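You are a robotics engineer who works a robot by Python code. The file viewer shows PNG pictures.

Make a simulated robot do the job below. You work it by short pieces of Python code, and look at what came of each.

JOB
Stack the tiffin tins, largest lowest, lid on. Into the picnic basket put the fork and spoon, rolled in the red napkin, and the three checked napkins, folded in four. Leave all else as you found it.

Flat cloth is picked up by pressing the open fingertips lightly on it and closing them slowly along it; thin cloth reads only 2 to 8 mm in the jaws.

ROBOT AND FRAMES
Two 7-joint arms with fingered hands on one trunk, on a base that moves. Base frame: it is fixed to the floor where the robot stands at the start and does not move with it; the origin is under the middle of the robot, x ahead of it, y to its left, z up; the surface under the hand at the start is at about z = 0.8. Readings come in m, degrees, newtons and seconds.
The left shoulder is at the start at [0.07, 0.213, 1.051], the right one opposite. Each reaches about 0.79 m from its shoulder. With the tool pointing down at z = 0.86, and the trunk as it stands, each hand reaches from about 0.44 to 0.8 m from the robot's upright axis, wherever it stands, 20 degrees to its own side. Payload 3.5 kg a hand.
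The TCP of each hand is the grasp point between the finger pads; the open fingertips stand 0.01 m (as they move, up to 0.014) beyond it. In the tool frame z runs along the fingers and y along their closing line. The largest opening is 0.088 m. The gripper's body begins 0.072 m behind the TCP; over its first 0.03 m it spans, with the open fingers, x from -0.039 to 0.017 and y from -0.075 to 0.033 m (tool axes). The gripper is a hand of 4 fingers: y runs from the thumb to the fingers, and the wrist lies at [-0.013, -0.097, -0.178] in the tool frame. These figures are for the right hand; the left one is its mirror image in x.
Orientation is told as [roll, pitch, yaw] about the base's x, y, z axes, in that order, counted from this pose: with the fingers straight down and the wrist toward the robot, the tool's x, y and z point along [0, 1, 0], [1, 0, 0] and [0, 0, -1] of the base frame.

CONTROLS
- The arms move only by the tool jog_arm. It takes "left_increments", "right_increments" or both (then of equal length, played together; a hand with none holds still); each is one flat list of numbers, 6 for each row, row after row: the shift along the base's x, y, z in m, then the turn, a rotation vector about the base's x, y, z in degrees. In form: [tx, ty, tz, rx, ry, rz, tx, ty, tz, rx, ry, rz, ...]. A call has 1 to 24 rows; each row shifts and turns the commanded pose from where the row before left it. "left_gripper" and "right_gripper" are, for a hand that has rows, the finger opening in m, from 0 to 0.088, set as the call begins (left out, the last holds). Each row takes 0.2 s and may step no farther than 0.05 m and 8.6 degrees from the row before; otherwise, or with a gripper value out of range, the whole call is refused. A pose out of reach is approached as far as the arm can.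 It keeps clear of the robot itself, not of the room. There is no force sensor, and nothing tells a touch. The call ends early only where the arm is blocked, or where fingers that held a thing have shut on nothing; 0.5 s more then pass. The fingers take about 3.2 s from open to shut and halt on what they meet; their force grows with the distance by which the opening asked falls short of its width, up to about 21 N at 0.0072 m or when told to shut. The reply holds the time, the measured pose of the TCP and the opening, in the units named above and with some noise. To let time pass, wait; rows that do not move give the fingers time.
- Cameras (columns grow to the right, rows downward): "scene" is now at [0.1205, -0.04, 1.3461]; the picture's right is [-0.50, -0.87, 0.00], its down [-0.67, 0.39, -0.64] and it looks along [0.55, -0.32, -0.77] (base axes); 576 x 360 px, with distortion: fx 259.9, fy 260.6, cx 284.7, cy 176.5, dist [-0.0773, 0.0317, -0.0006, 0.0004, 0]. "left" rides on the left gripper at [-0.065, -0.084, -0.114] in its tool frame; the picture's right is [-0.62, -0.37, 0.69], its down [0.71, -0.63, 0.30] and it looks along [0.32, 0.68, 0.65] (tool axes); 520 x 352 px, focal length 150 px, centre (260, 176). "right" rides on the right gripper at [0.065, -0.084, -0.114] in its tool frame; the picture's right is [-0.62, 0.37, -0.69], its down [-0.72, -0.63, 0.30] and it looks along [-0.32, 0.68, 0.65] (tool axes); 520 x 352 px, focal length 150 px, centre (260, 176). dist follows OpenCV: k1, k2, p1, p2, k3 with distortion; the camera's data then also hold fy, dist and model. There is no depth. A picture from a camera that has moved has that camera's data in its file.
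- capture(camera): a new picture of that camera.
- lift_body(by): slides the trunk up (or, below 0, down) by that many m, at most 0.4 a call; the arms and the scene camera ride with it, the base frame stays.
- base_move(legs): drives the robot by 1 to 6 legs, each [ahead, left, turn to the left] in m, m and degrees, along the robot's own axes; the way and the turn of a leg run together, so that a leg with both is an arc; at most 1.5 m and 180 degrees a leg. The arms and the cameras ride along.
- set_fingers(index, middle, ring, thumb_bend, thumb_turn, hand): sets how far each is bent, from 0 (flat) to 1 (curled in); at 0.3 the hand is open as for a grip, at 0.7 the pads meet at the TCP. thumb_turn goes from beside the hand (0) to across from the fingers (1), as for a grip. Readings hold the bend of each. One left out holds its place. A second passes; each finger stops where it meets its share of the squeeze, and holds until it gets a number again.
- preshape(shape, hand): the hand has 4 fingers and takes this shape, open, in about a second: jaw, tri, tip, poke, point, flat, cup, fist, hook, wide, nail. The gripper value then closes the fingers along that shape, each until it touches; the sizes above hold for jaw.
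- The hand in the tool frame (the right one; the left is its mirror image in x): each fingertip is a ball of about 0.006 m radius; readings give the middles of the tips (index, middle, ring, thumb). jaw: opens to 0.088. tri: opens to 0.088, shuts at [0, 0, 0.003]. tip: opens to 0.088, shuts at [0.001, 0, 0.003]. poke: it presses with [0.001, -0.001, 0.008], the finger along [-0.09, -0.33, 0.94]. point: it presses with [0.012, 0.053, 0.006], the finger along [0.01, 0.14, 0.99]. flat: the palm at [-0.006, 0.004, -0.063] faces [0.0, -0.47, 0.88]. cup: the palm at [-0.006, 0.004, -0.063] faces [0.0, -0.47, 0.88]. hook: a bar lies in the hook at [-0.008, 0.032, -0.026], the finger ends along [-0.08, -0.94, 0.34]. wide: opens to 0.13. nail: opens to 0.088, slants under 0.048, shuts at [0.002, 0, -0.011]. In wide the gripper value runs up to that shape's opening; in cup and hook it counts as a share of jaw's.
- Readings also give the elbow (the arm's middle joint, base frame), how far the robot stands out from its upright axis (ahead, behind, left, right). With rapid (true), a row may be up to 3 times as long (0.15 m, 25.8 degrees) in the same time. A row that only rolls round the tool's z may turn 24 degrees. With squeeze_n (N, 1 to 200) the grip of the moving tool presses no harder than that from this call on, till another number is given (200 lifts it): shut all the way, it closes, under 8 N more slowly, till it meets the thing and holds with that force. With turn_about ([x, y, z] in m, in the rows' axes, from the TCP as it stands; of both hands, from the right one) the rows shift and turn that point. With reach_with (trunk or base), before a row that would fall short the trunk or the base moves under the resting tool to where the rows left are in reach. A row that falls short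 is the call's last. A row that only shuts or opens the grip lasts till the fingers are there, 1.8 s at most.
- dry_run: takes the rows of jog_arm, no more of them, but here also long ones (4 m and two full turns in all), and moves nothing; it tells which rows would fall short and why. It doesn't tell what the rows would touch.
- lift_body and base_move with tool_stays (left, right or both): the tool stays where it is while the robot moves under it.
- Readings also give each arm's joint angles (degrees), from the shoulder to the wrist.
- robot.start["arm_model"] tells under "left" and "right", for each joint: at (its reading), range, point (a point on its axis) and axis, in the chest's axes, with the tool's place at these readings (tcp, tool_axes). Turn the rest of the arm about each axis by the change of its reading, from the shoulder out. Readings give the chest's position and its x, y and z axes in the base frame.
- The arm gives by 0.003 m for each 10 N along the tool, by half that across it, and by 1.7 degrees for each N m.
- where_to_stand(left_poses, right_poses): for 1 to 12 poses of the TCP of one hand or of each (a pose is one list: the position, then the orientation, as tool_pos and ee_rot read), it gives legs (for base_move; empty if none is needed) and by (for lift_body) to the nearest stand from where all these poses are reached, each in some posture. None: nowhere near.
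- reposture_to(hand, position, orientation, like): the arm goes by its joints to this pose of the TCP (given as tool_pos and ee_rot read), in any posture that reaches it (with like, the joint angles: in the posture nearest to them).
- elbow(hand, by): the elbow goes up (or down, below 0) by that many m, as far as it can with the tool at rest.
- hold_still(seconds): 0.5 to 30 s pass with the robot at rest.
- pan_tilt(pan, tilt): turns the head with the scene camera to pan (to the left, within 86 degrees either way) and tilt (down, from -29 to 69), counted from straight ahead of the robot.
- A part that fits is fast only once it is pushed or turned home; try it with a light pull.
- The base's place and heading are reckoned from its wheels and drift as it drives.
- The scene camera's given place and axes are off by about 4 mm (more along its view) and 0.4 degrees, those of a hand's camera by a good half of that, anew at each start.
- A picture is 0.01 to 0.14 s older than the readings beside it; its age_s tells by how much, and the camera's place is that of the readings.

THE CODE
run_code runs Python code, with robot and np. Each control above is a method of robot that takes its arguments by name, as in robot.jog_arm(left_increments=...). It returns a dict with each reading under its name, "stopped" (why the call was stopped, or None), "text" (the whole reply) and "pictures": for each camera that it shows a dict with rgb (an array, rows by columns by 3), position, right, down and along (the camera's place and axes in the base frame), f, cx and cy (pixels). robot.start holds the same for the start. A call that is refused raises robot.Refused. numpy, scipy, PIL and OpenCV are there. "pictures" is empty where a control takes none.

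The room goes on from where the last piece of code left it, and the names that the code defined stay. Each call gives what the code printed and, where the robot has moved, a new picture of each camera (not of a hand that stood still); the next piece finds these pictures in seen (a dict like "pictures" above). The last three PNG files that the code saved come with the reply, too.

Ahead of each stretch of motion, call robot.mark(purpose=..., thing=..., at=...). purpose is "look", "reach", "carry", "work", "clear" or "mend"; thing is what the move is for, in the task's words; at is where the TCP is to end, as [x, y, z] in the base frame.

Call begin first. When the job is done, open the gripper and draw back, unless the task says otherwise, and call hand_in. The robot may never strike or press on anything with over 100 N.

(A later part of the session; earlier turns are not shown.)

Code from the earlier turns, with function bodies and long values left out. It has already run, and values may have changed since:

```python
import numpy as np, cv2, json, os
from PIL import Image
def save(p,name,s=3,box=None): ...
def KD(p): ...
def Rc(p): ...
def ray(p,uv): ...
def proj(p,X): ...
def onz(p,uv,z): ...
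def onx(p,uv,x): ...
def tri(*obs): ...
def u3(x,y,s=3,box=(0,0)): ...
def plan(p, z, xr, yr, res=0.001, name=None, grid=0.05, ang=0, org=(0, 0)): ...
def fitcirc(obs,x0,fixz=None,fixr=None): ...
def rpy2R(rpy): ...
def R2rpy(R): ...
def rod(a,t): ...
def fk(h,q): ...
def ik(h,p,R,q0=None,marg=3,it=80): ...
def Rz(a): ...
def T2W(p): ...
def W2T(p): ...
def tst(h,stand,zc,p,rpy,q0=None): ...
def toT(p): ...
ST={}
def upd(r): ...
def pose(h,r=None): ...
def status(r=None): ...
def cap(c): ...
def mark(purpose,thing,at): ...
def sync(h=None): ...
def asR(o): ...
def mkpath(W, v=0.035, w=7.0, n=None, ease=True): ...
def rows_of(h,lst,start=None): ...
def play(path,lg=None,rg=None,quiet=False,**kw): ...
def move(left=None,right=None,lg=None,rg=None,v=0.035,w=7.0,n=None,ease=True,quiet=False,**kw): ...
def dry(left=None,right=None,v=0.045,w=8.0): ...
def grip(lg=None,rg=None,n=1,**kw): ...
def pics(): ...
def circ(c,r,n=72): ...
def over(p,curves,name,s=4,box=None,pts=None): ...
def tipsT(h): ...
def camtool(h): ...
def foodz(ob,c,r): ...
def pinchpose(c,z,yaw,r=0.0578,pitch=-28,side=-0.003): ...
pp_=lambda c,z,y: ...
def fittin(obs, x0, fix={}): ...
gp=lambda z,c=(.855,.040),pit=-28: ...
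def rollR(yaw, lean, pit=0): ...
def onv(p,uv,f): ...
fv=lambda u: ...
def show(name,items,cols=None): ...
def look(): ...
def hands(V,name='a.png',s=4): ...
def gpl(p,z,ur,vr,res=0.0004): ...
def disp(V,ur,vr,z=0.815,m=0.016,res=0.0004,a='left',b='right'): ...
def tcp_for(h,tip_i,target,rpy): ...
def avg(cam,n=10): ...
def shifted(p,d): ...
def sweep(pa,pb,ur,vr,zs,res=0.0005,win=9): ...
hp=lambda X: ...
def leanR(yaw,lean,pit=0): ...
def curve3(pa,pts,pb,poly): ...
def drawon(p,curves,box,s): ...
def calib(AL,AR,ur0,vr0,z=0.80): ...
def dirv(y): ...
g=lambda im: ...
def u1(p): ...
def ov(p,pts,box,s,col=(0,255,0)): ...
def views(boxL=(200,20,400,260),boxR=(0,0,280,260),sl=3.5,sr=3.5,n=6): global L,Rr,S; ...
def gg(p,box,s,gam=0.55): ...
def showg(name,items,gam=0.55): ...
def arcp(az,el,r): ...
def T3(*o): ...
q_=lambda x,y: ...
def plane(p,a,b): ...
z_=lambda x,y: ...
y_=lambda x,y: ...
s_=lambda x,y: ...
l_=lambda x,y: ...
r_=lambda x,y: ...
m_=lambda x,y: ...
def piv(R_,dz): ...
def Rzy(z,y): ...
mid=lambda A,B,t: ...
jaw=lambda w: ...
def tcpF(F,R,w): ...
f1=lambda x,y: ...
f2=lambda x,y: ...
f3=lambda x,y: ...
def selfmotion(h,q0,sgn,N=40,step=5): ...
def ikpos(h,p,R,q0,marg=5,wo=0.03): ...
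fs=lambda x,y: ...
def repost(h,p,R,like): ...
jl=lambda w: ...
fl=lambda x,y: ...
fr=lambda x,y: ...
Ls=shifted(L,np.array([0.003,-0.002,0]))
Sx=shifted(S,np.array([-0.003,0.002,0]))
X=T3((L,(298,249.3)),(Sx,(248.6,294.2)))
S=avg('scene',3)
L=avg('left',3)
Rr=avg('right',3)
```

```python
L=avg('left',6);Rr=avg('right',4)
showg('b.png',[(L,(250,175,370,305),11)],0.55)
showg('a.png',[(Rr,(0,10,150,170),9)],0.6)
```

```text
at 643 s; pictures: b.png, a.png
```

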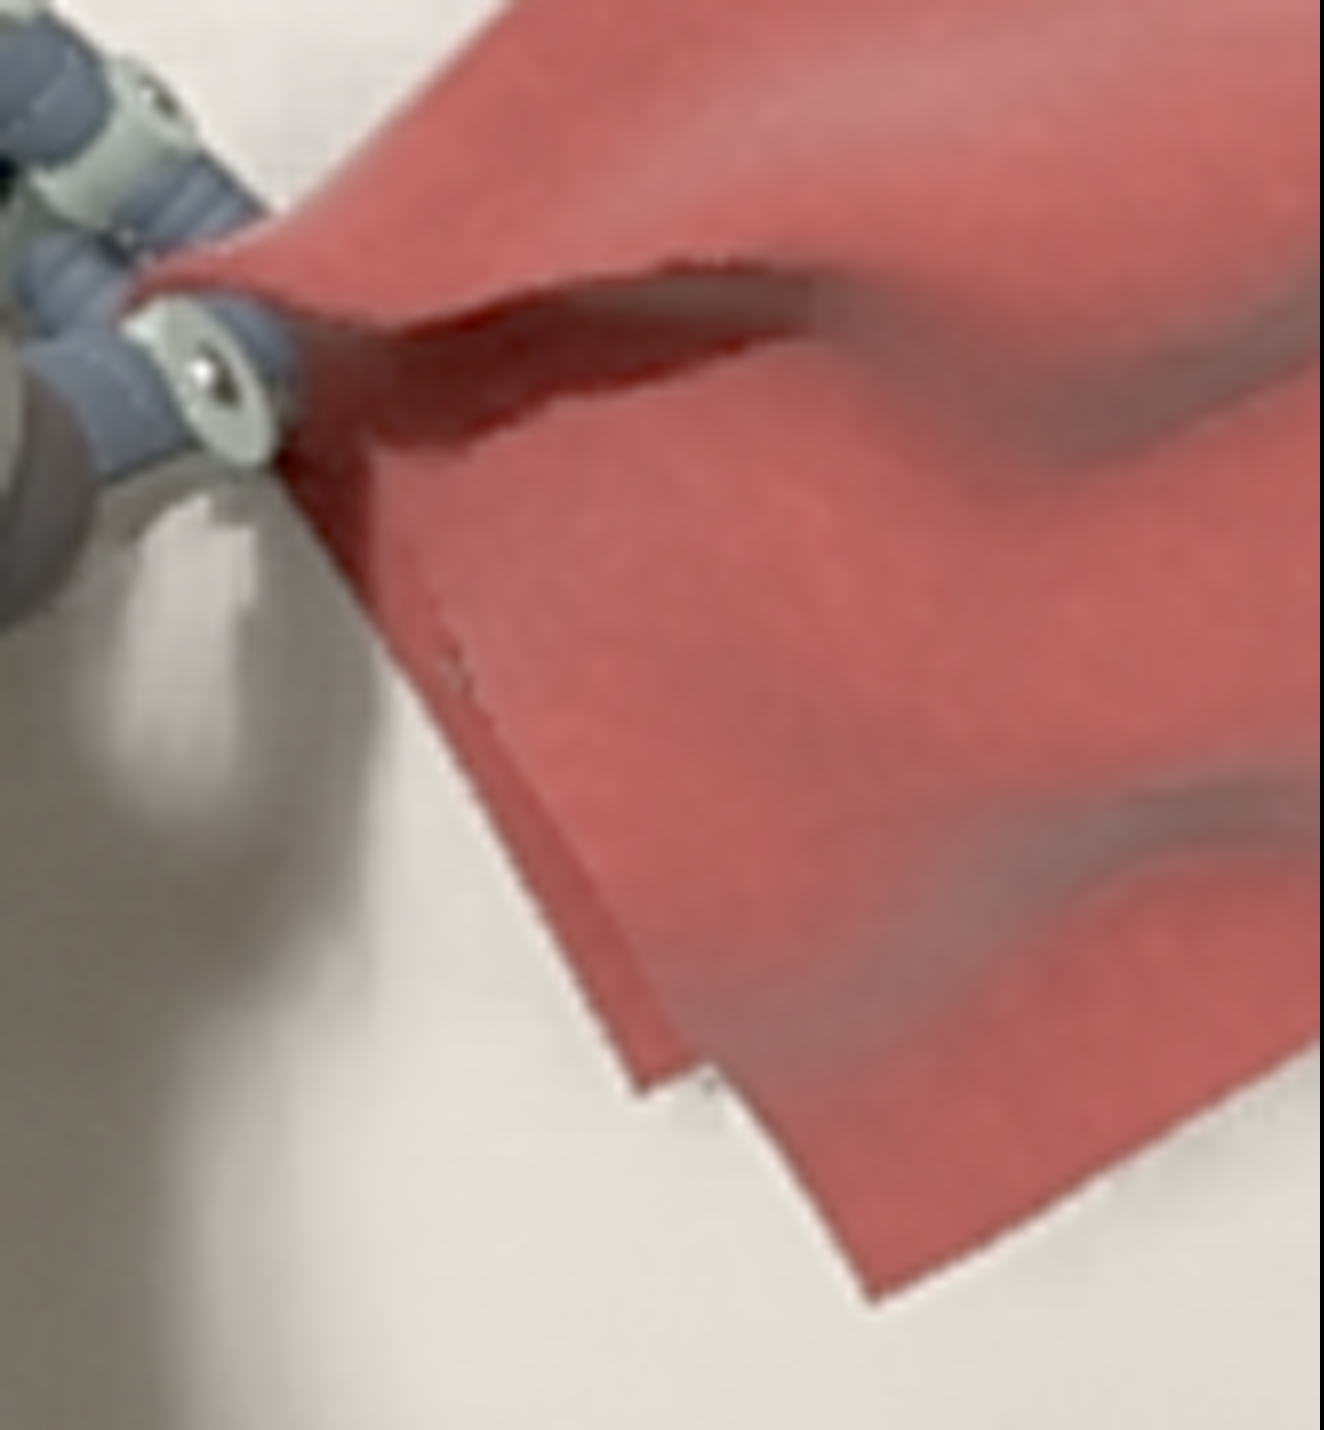

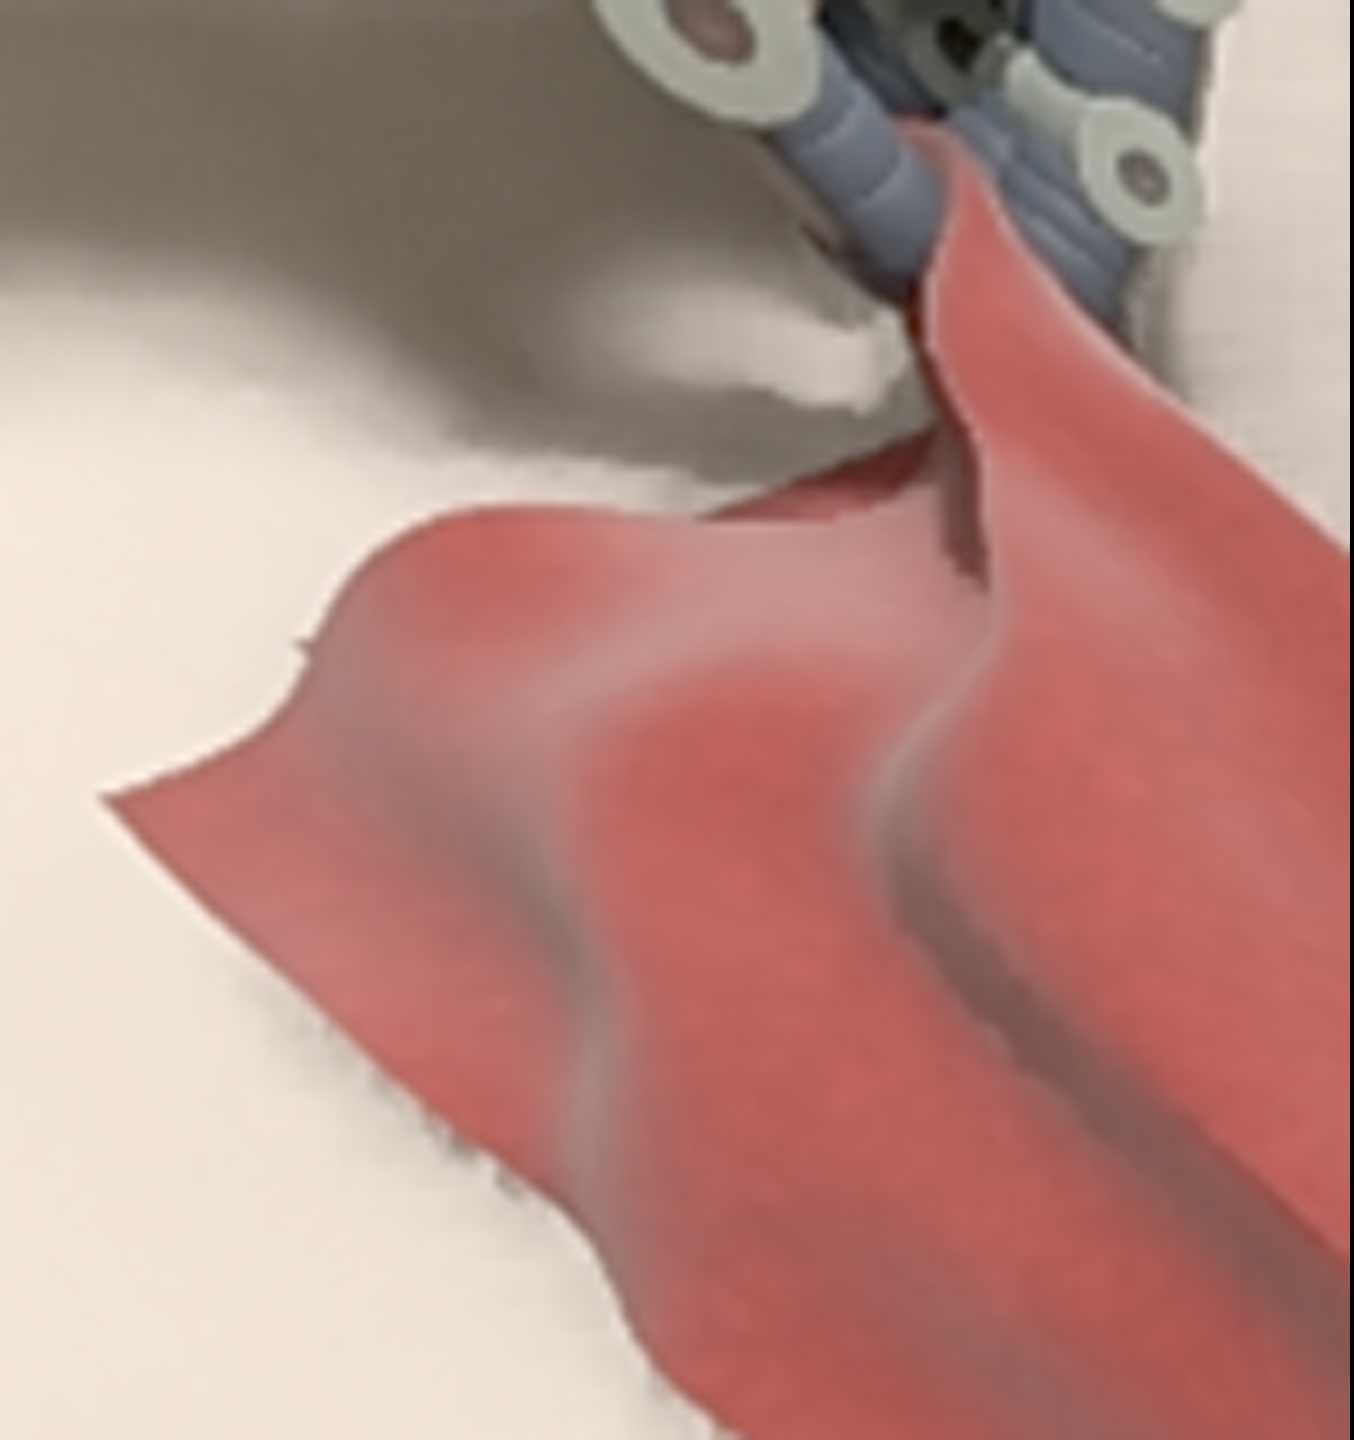

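```python
Ls=shifted(L,np.array([0.003,-0.002,0]))
fl=lambda x,y:(250+x/11-.5,175+y/11-.5);fr=lambda x,y:(x/9-.5,10+y/9-.5)
print('tail corner',tri((Ls,fl(872,1308)),(Rr,fr(100,797))),'inner corner',tri((Ls,fl(640,1098)),(Rr,fr(295,643))))
curve3(Ls,[fl(*q) for q in [(790,1170),(710,1062),(630,930),(550,810),(465,680),(420,570)]],Rr,[fr(*q) for q in [(100,797),(270,715),(320,620),(380,545),(480,505),(600,510),(750,520),(880,500)]])
print(onz(L,fl(455,668),0.808))
```

```text
tail corner (array([ 0.4474, -0.1003,  0.8033]), [0.0028, 0.0028]) inner corner (array([ 0.4689, -0.0945,  0.8033]), [0.0027, 0.0027])
(321.3181818181818, 280.8636363636364) (array([ 0.4553, -0.101 ,  0.8028]), [0.0, 0.0])
(314.04545454545456, 271.04545454545456) (array([ 0.465 , -0.1009,  0.8031]), [0.0002, 0.0002])
(306.77272727272725, 259.04545454545456) (array([ 0.4788, -0.104 ,  0.8131]), [0.0002, 0.0002])
(299.5, 248.13636363636363) (array([ 0.4905, -0.1054,  0.817 ]), [0.0, 0.0])
(291.77272727272725, 236.3181818181818) (array([ 0.5023, -0.1053,  0.8115]), [0.0, 0.0])
(287.6818181818182, 226.3181818181818) (array([ 0.5122, -0.1074,  0.8074]), [0.0, 0.0])
[ 0.5005 -0.1026  0.808 ]
at 643 s; pictures: none, as the robot has not moved
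```

```python
status()
S=avg('scene',4);L=avg('left',4);Rr=avg('right',4)
showg('a.png',[(S,None,3)],1.0)
showg('b.png',[(L,None,3)],0.8)
showg('c.png',[(Rr,None,3)],0.8)
```

```text
t 643.1 stopped None base [ 0.0543 -0.2264] -0.1 zc 1.1701
  left [ 0.5379 -0.106   0.8257] [-17.3  22.8  -3.9] w 0.0077 jaw q [106.1, 29.2, 43.0, 99.4, 30.3, -0.1, -16.4] elb [0.39 0.12 1.22]
  right [ 0.5258 -0.3208  0.83  ] [15.3 25.2  7. ] w 0.0112 jaw q [113.5, 16.4, 29.8, 100.1, 19.1, -5.6, -8.0] elb [ 0.39 -0.51  1.26]
at 643 s; pictures: a.png, b.png, c.png
```

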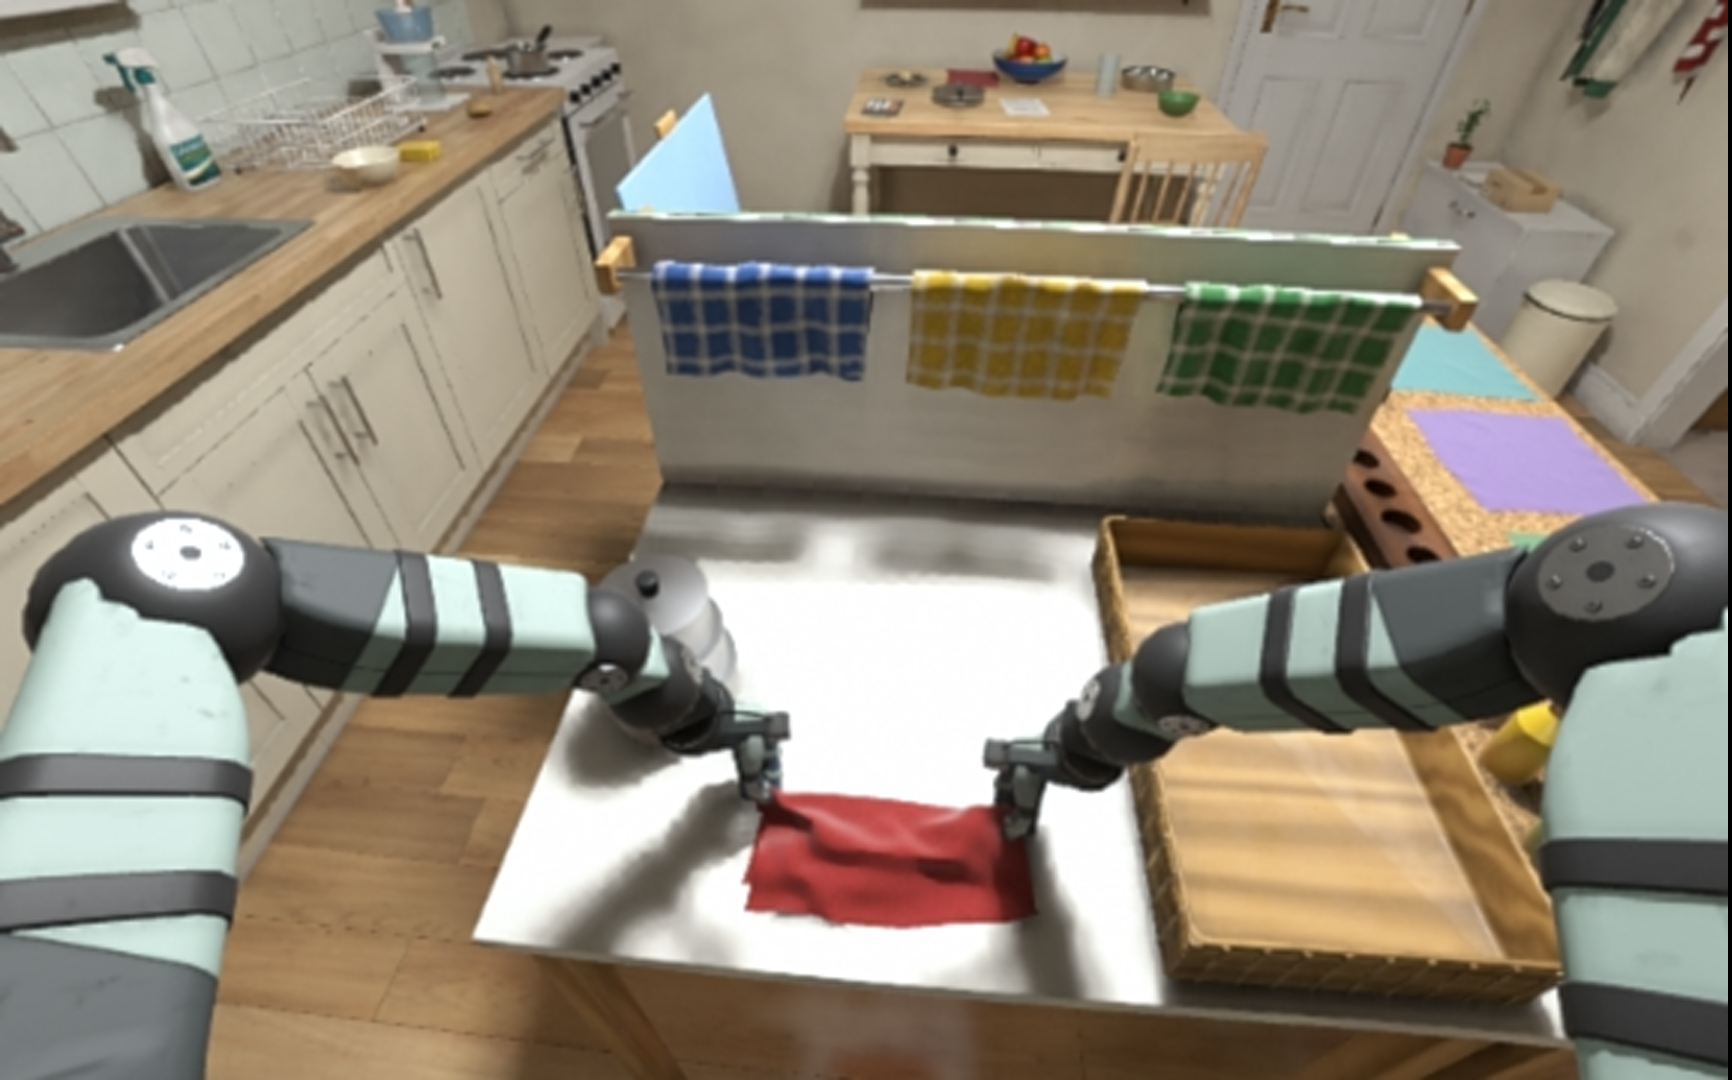

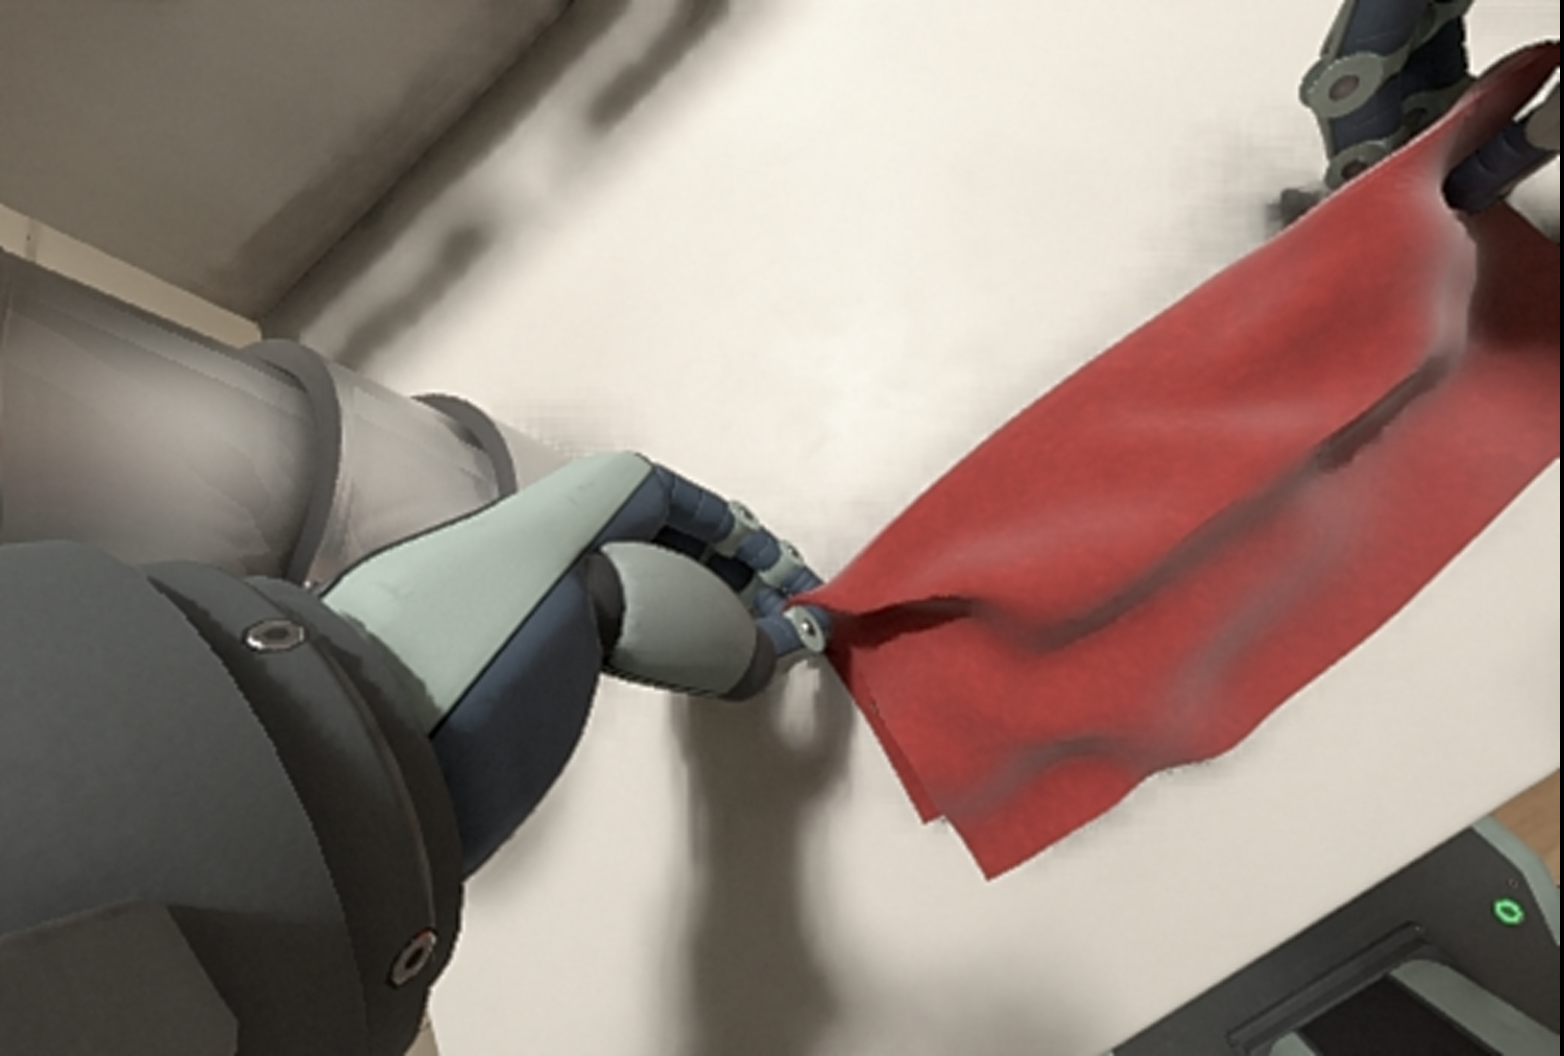

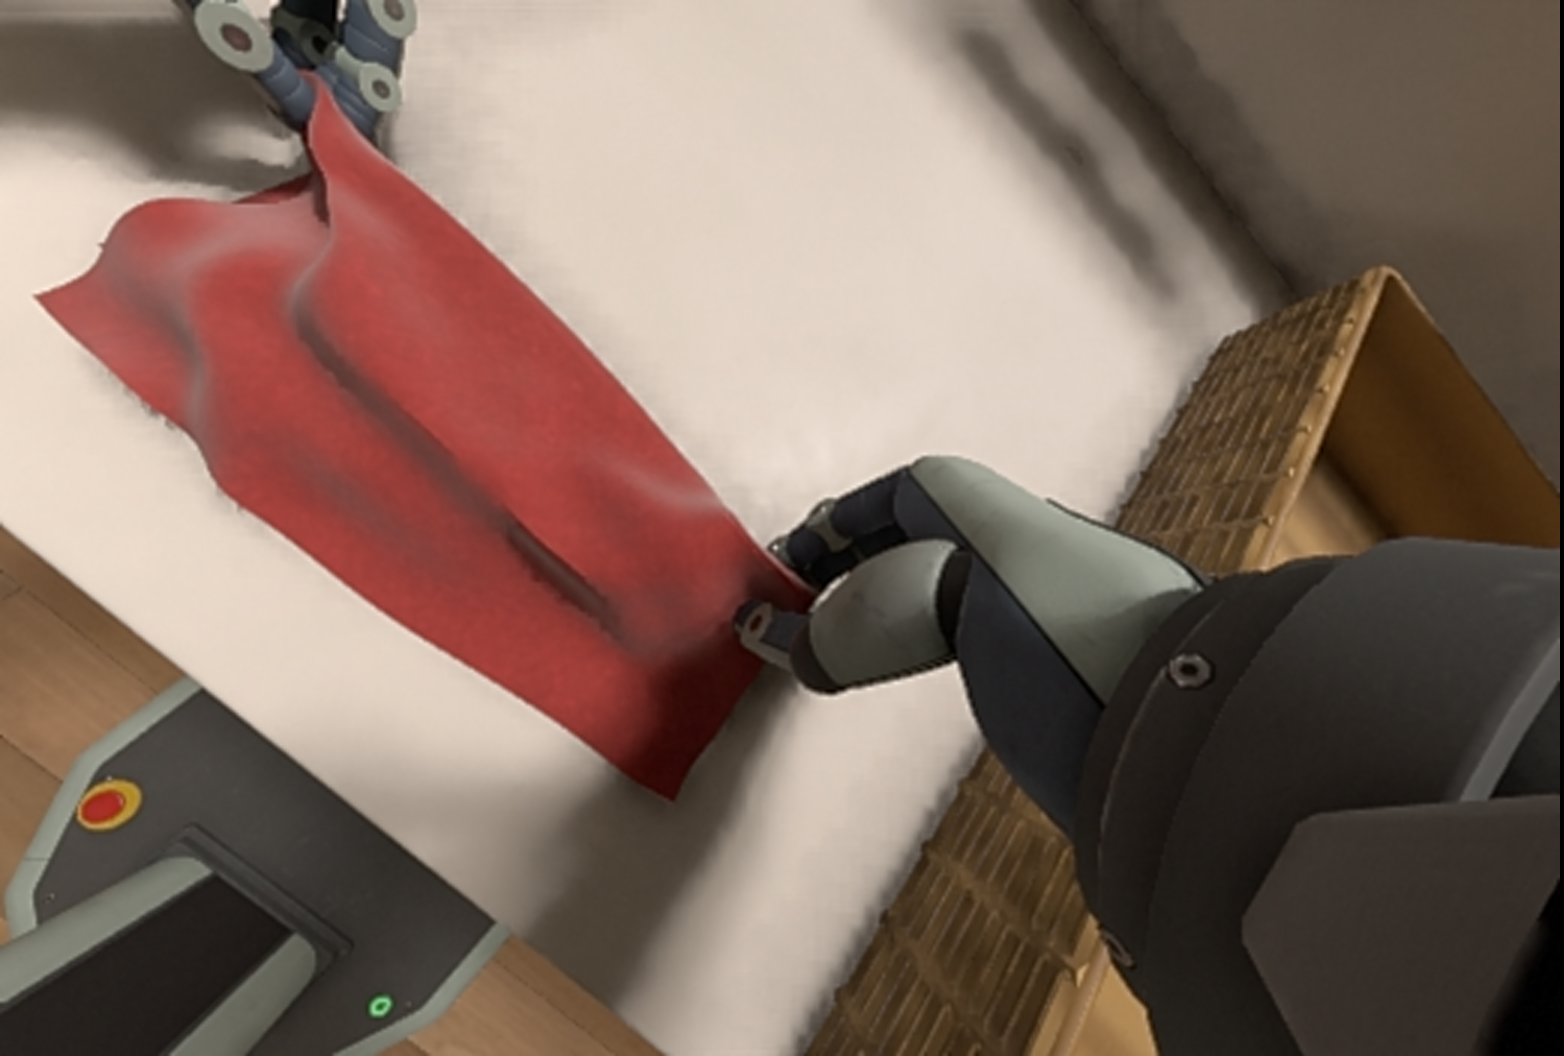

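```python
for yaw,lean,pit in [(-15,6,0),(-25,4,0),(-20,8,-3),(-35,2,0)]:
    print(yaw,lean,pit)
    dry(left=[([0.53,-0.106,0.85],leanR(0,14,20)),([0.47,-0.122,0.845],leanR(yaw,lean,pit)),([0.468,-0.122,0.81],leanR(yaw,lean,pit))])
```

```text
-15 6 0
every row is in reach
left fingertips at the last pose, as now bent (base frame): [[0.445, -0.21, 0.808], [0.45, -0.198, 0.807], [0.453, -0.184, 0.807], [0.436, -0.2, 0.81]]
-25 4 0
every row is in reach
left fingertips at the last pose, as now bent (base frame): [[0.444, -0.211, 0.808], [0.451, -0.2, 0.807], [0.456, -0.186, 0.808], [0.437, -0.199, 0.81]]
-20 8 -3
every row is in reach
left fingertips at the last pose, as now bent (base frame): [[0.445, -0.21, 0.809], [0.451, -0.199, 0.807], [0.455, -0.185, 0.807], [0.437, -0.2, 0.81]]
-35 2 0
every row is in reach
left fingertips at the last pose, as now bent (base frame): [[0.442, -0.211, 0.808], [0.452, -0.202, 0.807], [0.459, -0.189, 0.809], [0.437, -0.199, 0.81]]
at 643 s; pictures: scene
```

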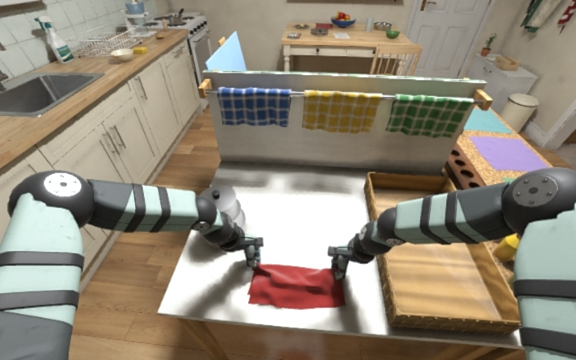

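```python
print([k for k in ST.keys()])
q0=np.array([106.1, 29.2, 43.0, 99.4, 30.3, -0.1, -16.4])
def qchk(h,seq,q0):
    q=np.array(q0,float)
    b=np.array([0.0543,-0.2264,1.17]) if 'BASE' not in globals() else BASE
    for p,R in seq:
        q,e,pts=ik(h,np.array(p)-b,R,q); print(np.round(q),round(e,4),np.round(pts[3]+b,2))
for yaw,lean,pit in [(-15,6,0),(-25,4,0),(-35,2,0)]:
    print(yaw,lean,pit)
    qchk('left',[([0.53,-0.106,0.85],leanR(0,14,20)),([0.5,-0.11,0.85],leanR(yaw/2,10,10)),([0.47,-0.122,0.845],leanR(yaw,lean,pit)),([0.468,-0.122,0.81],leanR(yaw,lean,pit))],q0)
```

```text
['stopped', 'text', 'clock', 'left_tool_pos', 'left_ee_rot', 'left_width', 'left_shape', 'left_bend', 'left_fingertips', 'left_joint angles', 'left_elbow', 'right_tool_pos', 'right_ee_rot', 'right_width', 'right_shape', 'right_bend', 'right_fingertips', 'right_joint angles', 'right_elbow', "left joints allow a turn about the tool's z of", "right joints allow a turn about the tool's z of", 'trunk travel left (down, up)', 'robot x, y, heading', 'stands out', 'chest position', 'chest axes', 'head pan, tilt', 'pictures']
-15 6 0
[110.  30.  43. 105.  32.   3. -17.] 0.0 [0.38 0.12 1.24]
[112.  31.  41. 118.  31.  21. -19.] 0.0003 [0.37 0.12 1.25]
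[110.  31.  39. 128.  26.  41. -26.] 0.0001 [0.38 0.12 1.24]
[103.  30.  37. 125.  20.  44. -32.] 0.0002 [0.38 0.12 1.21]
-25 4 0
[110.  30.  43. 105.  32.   3. -17.] 0.0 [0.38 0.12 1.24]
[112.  32.  40. 117.  28.  19. -26.] 0.0001 [0.37 0.13 1.25]
[111.  33.  37. 127.  20.  36. -42.] 0.0001 [0.37 0.14 1.24]
[104.  33.  36. 124.  14.  39. -48.] 0.0001 [0.38 0.13 1.21]
-35 2 0
[110.  30.  43. 105.  32.   3. -17.] 0.0 [0.38 0.12 1.24]
[113.  33.  39. 116.  26.  16. -32.] 0.0002 [0.37 0.13 1.25]
[111.  35.  36. 126.  15.  30. -56.] 0.0001 [0.36 0.14 1.24]
[104.  34.  35. 122.  10.  33. -61.] 0.0001 [0.37 0.14 1.21]
at 643 s; pictures: none, as the robot has not moved
```

```python
RA=leanR(-20,5,0)
mark('mend','red napkin',[0.468,-0.122,0.845])
grip(lg=0.032)
move(left=[([0.53,-0.106,0.85],leanR(0,14,20)),([0.468,-0.122,0.848],RA)],v=0.025,w=6)
S=avg('scene',4);L=avg('left',4);Rr=avg('right',4)
print(tipsT('left'))
showg('a.png',[(S,(220,230,370,330),8)],0.8)
showg('b.png',[(L,(200,80,520,330),5)],0.7)
showg('c.png',[(Rr,(0,0,300,280),5)],0.7)
```

```text
left rows 1 at [ 0.5383 -0.1051  0.8257] [-17.3  22.9  -3.9] w 0.0301 err [ 0.3  0.9 -0.3] 0.2 t 644.3
left rows 7 at [ 0.4681 -0.1216  0.8481] [ -4.8   0.  -19.9] w 0.0301 err [0.1 0.4 0.1] 0.2 t 646.1
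[[ 0.4871 -0.1344  0.8459]
 [ 0.4916 -0.1211  0.8446]
 [ 0.4967 -0.1074  0.8445]
 [ 0.4462 -0.115   0.8449]]
at 646 s; pictures: scene, left, a.png, b.png, c.png
```

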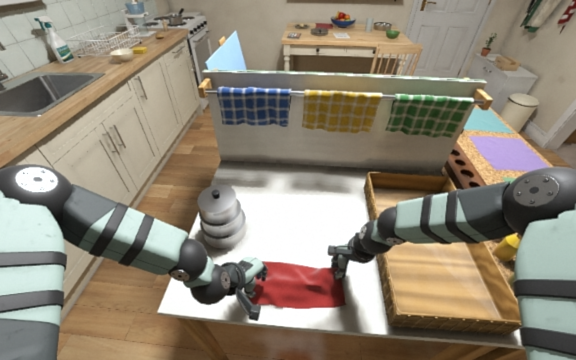

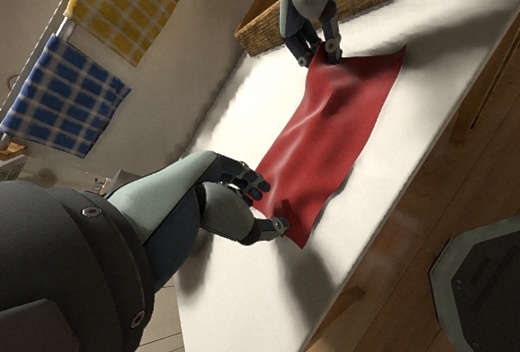

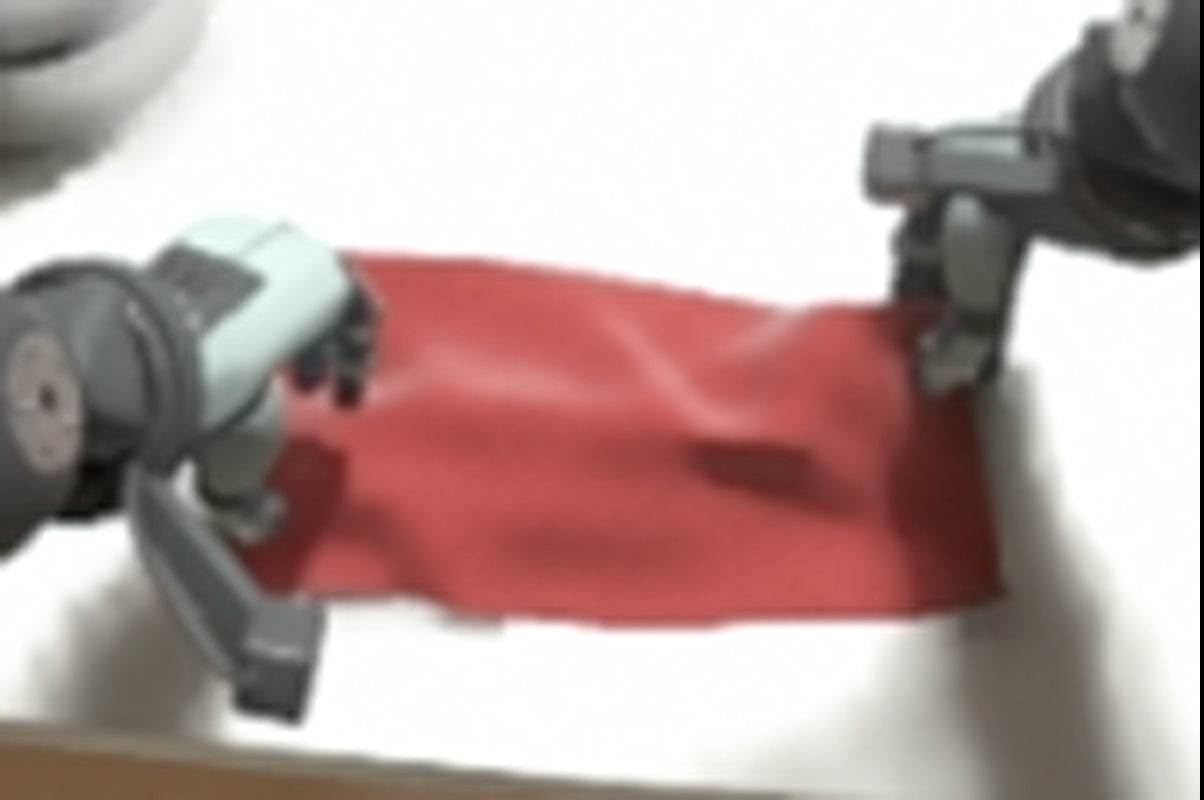

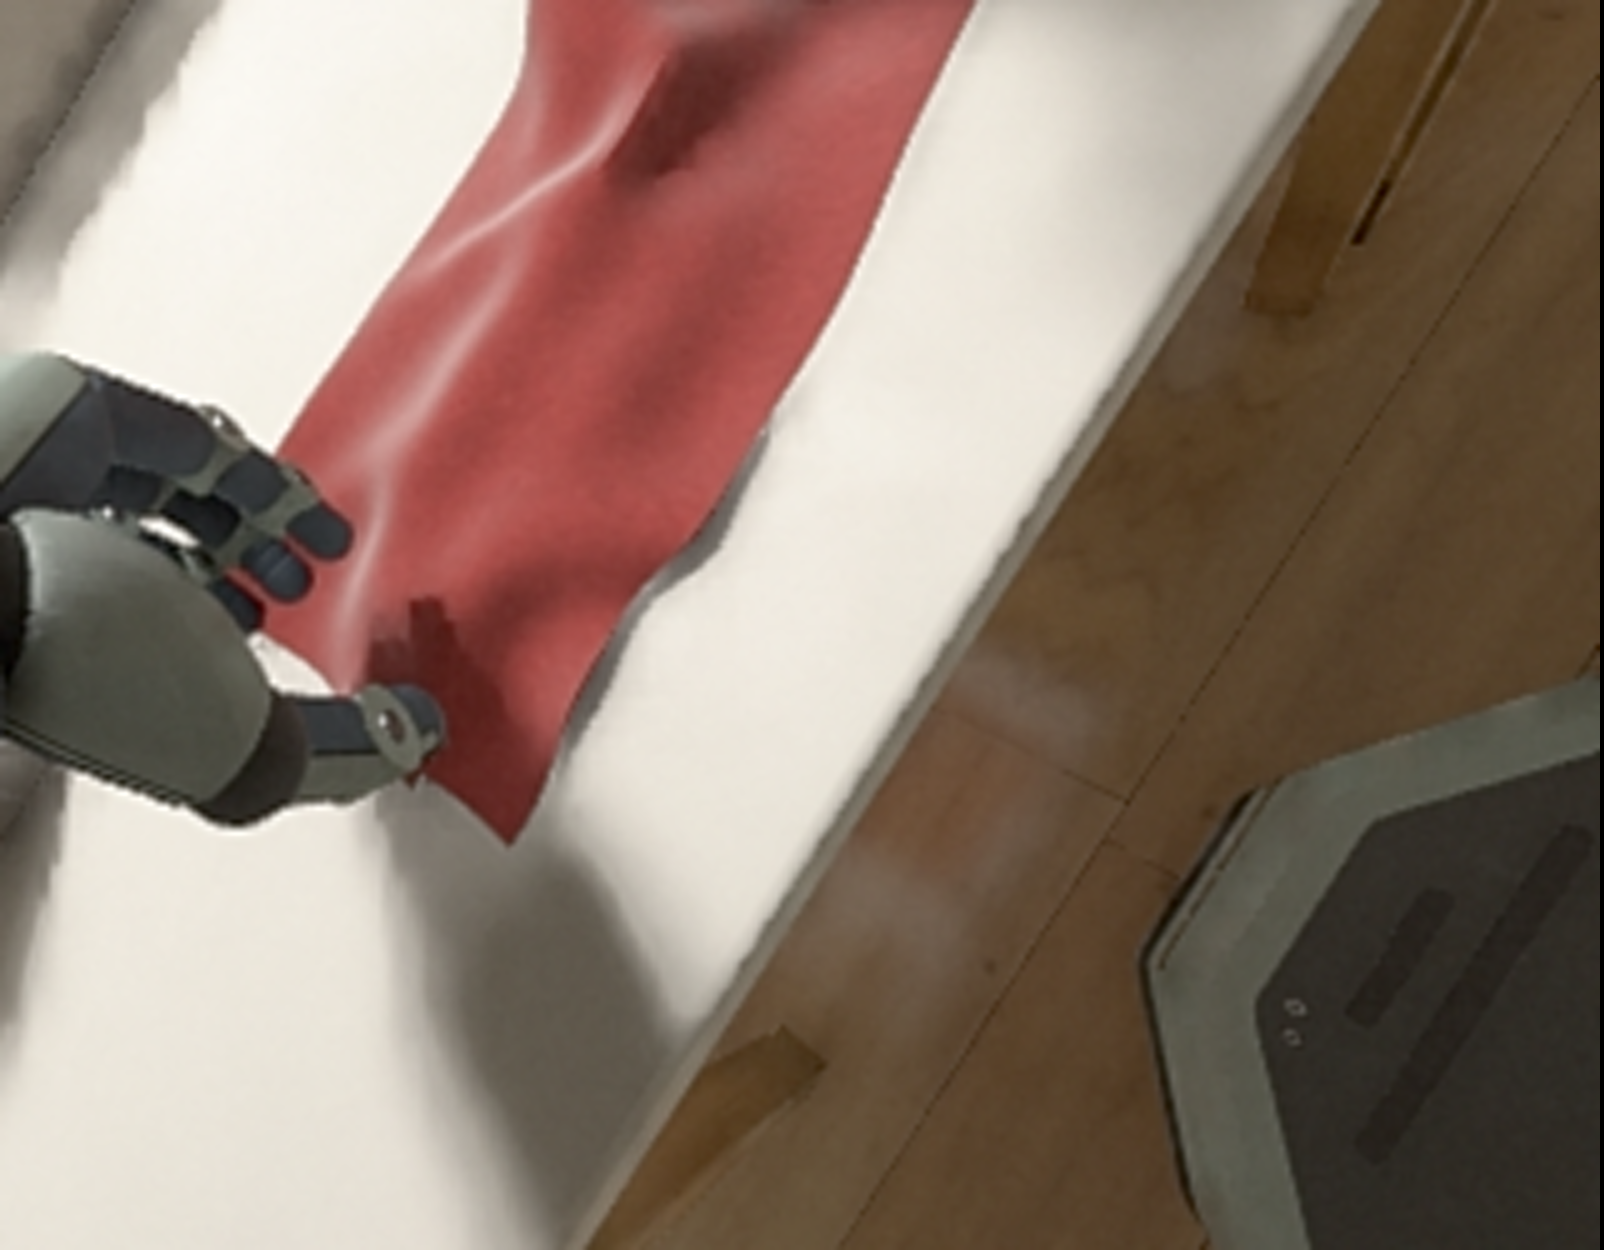

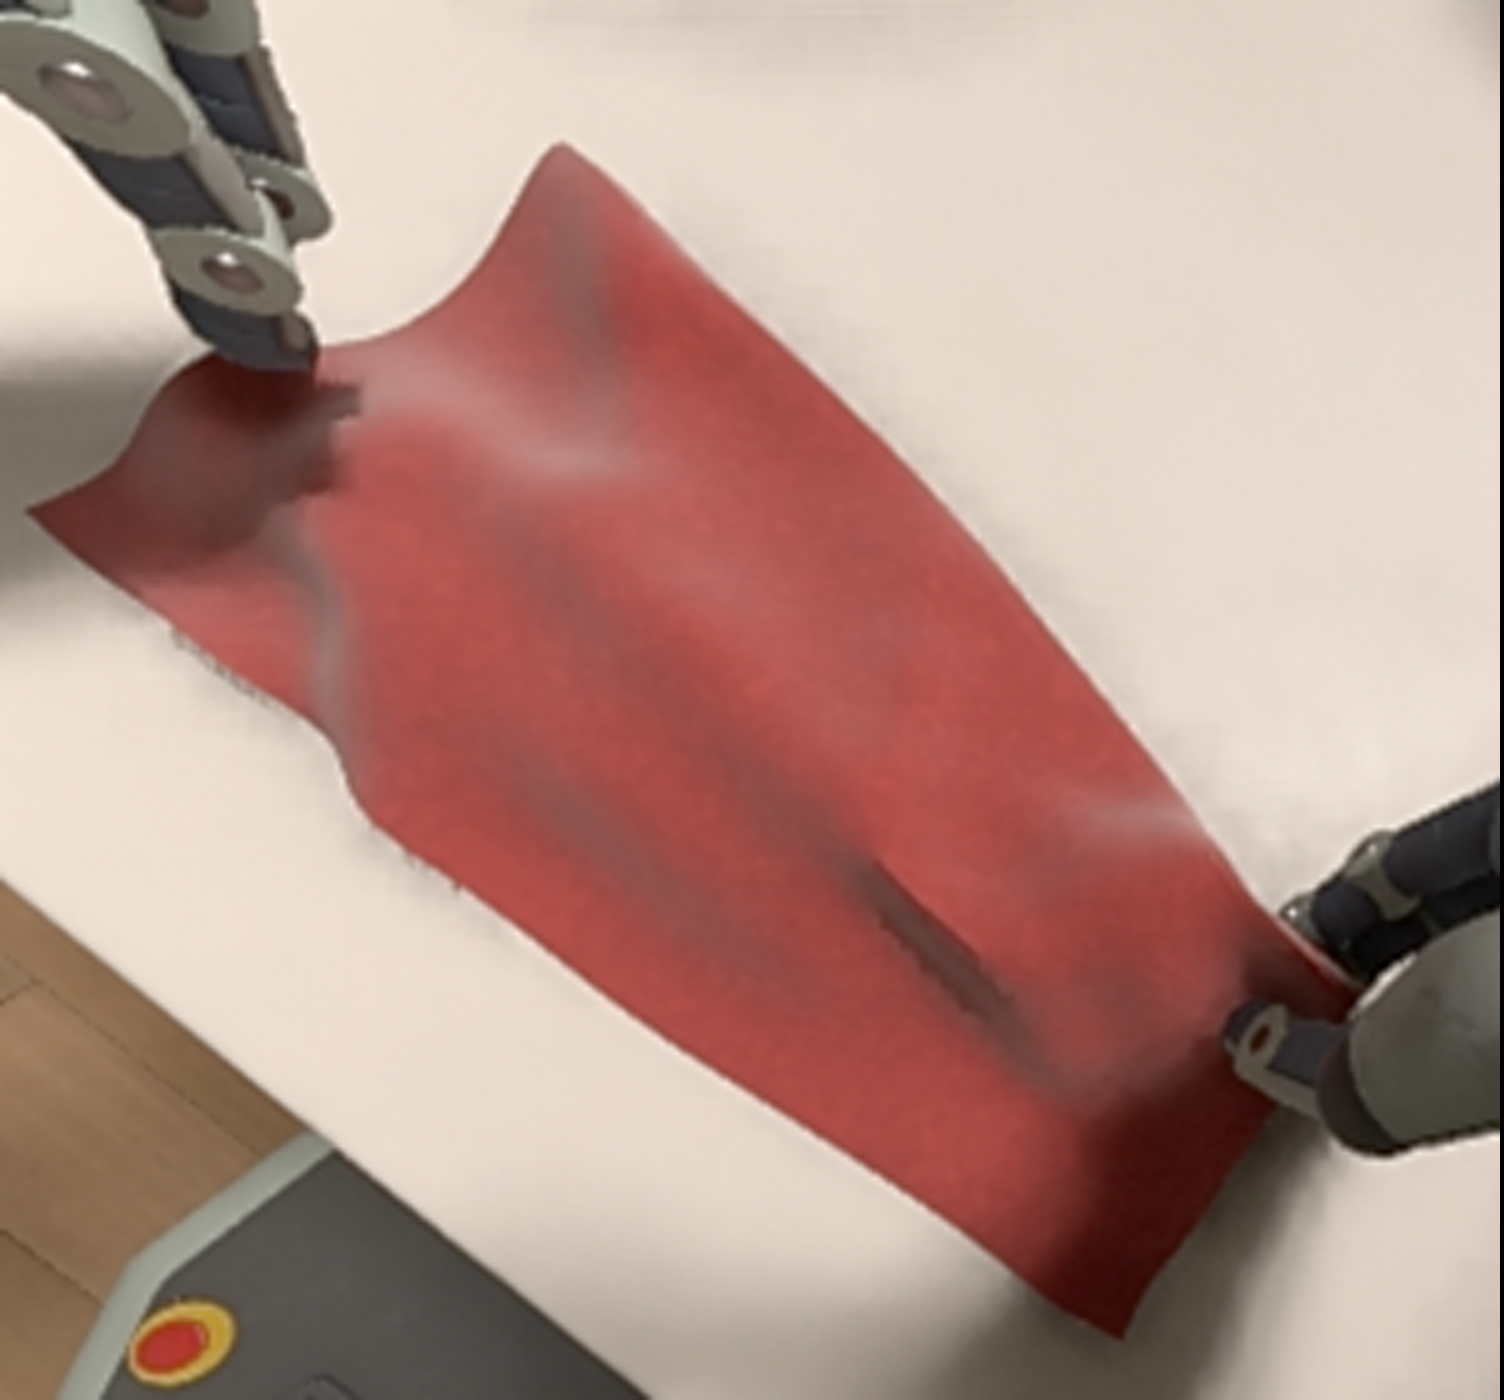

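```python
def px(box,s,x,y): return (box[0]+x/s,box[1]+y/s)
bL=(200,80,520,330)
for nm,(x,y) in dict(corner=(512,846),hem1=(560,745),hem2=(600,660),hem3=(650,580),hem4=(720,500),hem5=(770,410),inner=(412,786)).items():
    uv=np.array(px(bL,5,x,y))-0.5
    print(nm,np.round(onz(L,uv,0.803),4))
print(np.round(T3((L,px(bL,5,512,846)),(Rr,px((0,0),5,28,512))),4) if False else T3((L,px(bL,5,512,846)),(Rr,px((0,0),5,28,512))))
a=plan(u1(L),0.804,(0.41,0.61),(-0.37,-0.06),0.0004,grid=0.02)
b=plan(u1(S),0.808,(0.41,0.61),(-0.37,-0.06),0.0004,grid=0.02)
c=plan(u1(Rr),0.806,(0.41,0.61),(-0.37,-0.06),0.0004,grid=0.02)
Image.fromarray(np.vstack([np.hstack([a,b]),np.hstack([c,c*0])])).save('a.png')
```

```text
corner [ 0.4339 -0.0993  0.803 ]
hem1 [ 0.4362 -0.1225  0.803 ]
hem2 [ 0.4382 -0.1423  0.803 ]
hem3 [ 0.438  -0.1624  0.803 ]
hem4 [ 0.4342 -0.1839  0.803 ]
hem5 [ 0.435  -0.2054  0.803 ]
inner [ 0.4604 -0.0937  0.803 ]
(array([ 0.4409, -0.0938,  0.7919]), [0.0032, 0.0032])
at 646 s; pictures: a.png
```

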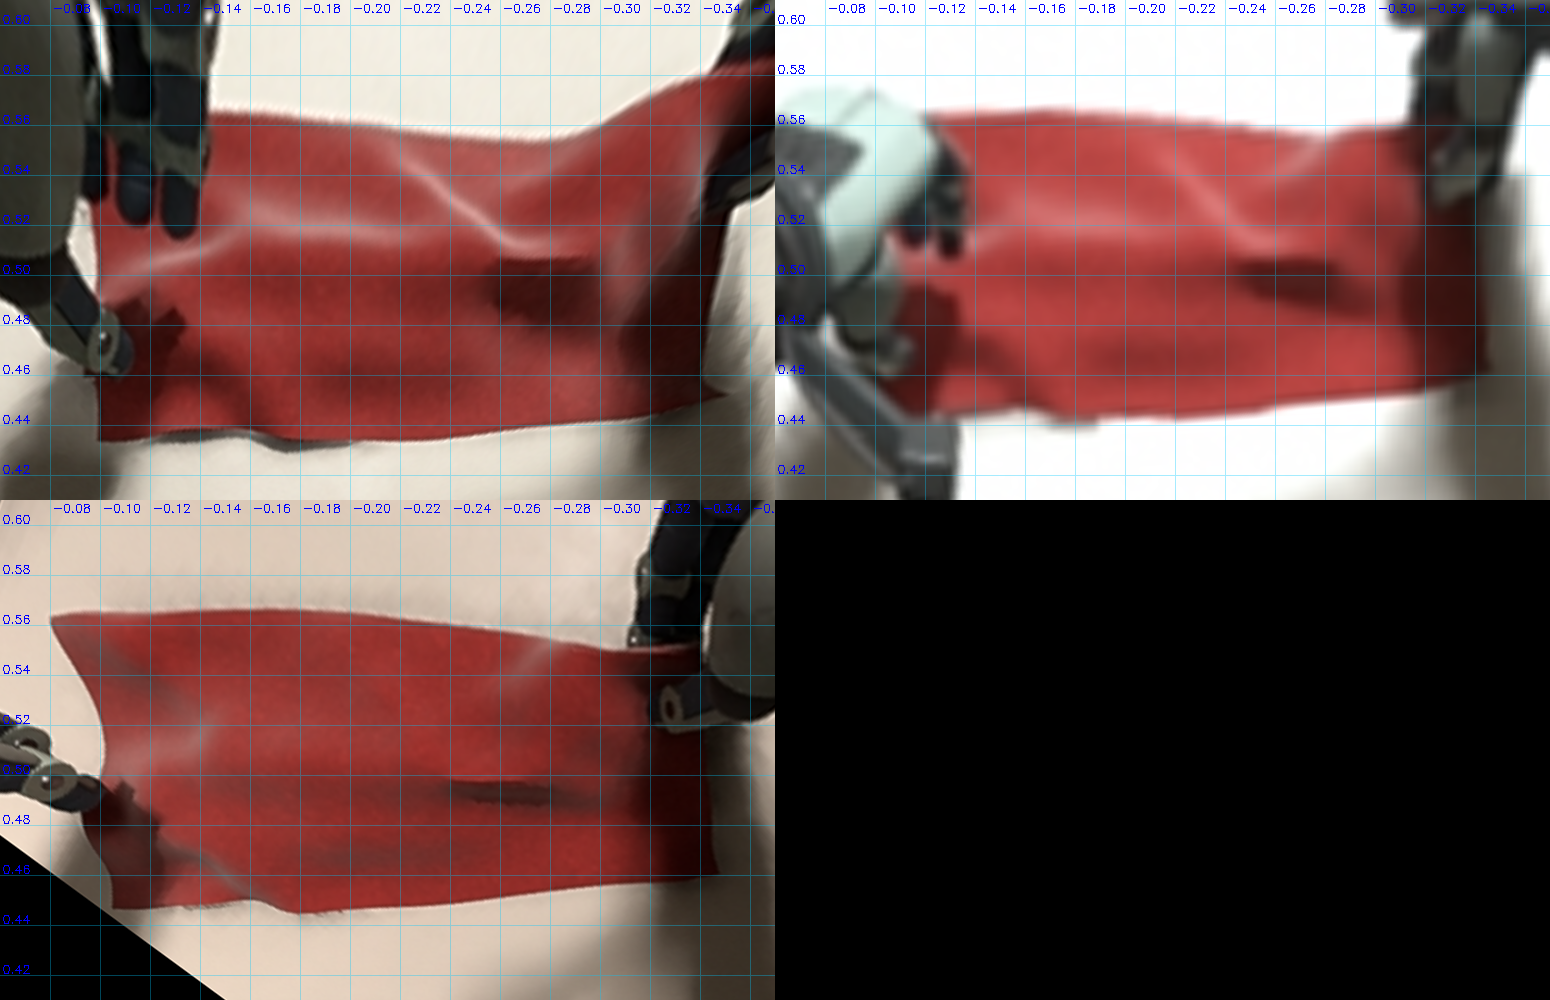

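```python
mark('mend','red napkin',[0.462,-0.126,0.8075])
move(left=[([0.462,-0.126,0.822],RA),([0.462,-0.126,0.8075],RA)],v=0.012)
L=avg('left',4);Rr=avg('right',4)
t=tipsT('left');print(t)
print([np.round(proj(L,x),1) for x in t])
showg('b.png',[(L,(220,140,360,280),8)],0.6)
showg('c.png',[(Rr,(0,0,160,180),7)],0.6)
```

```text
left rows 5 at [ 0.4648 -0.1274  0.814 ] [ -4.9  -1.  -19.8] w 0.0322 err [ 2.8 -1.4  6.5] 1.0 t 647.6
[[ 0.4834 -0.1393  0.8117]
 [ 0.4875 -0.1266  0.8114]
 [ 0.4939 -0.1134  0.8119]
 [ 0.4429 -0.1209  0.8104]]
[array([[263.8, 187.4]]), array([[256.1, 195.5]]), array([[247. , 202.6]]), array([[280.1, 223. ]])]
at 648 s; pictures: scene, left, b.png, c.png
```

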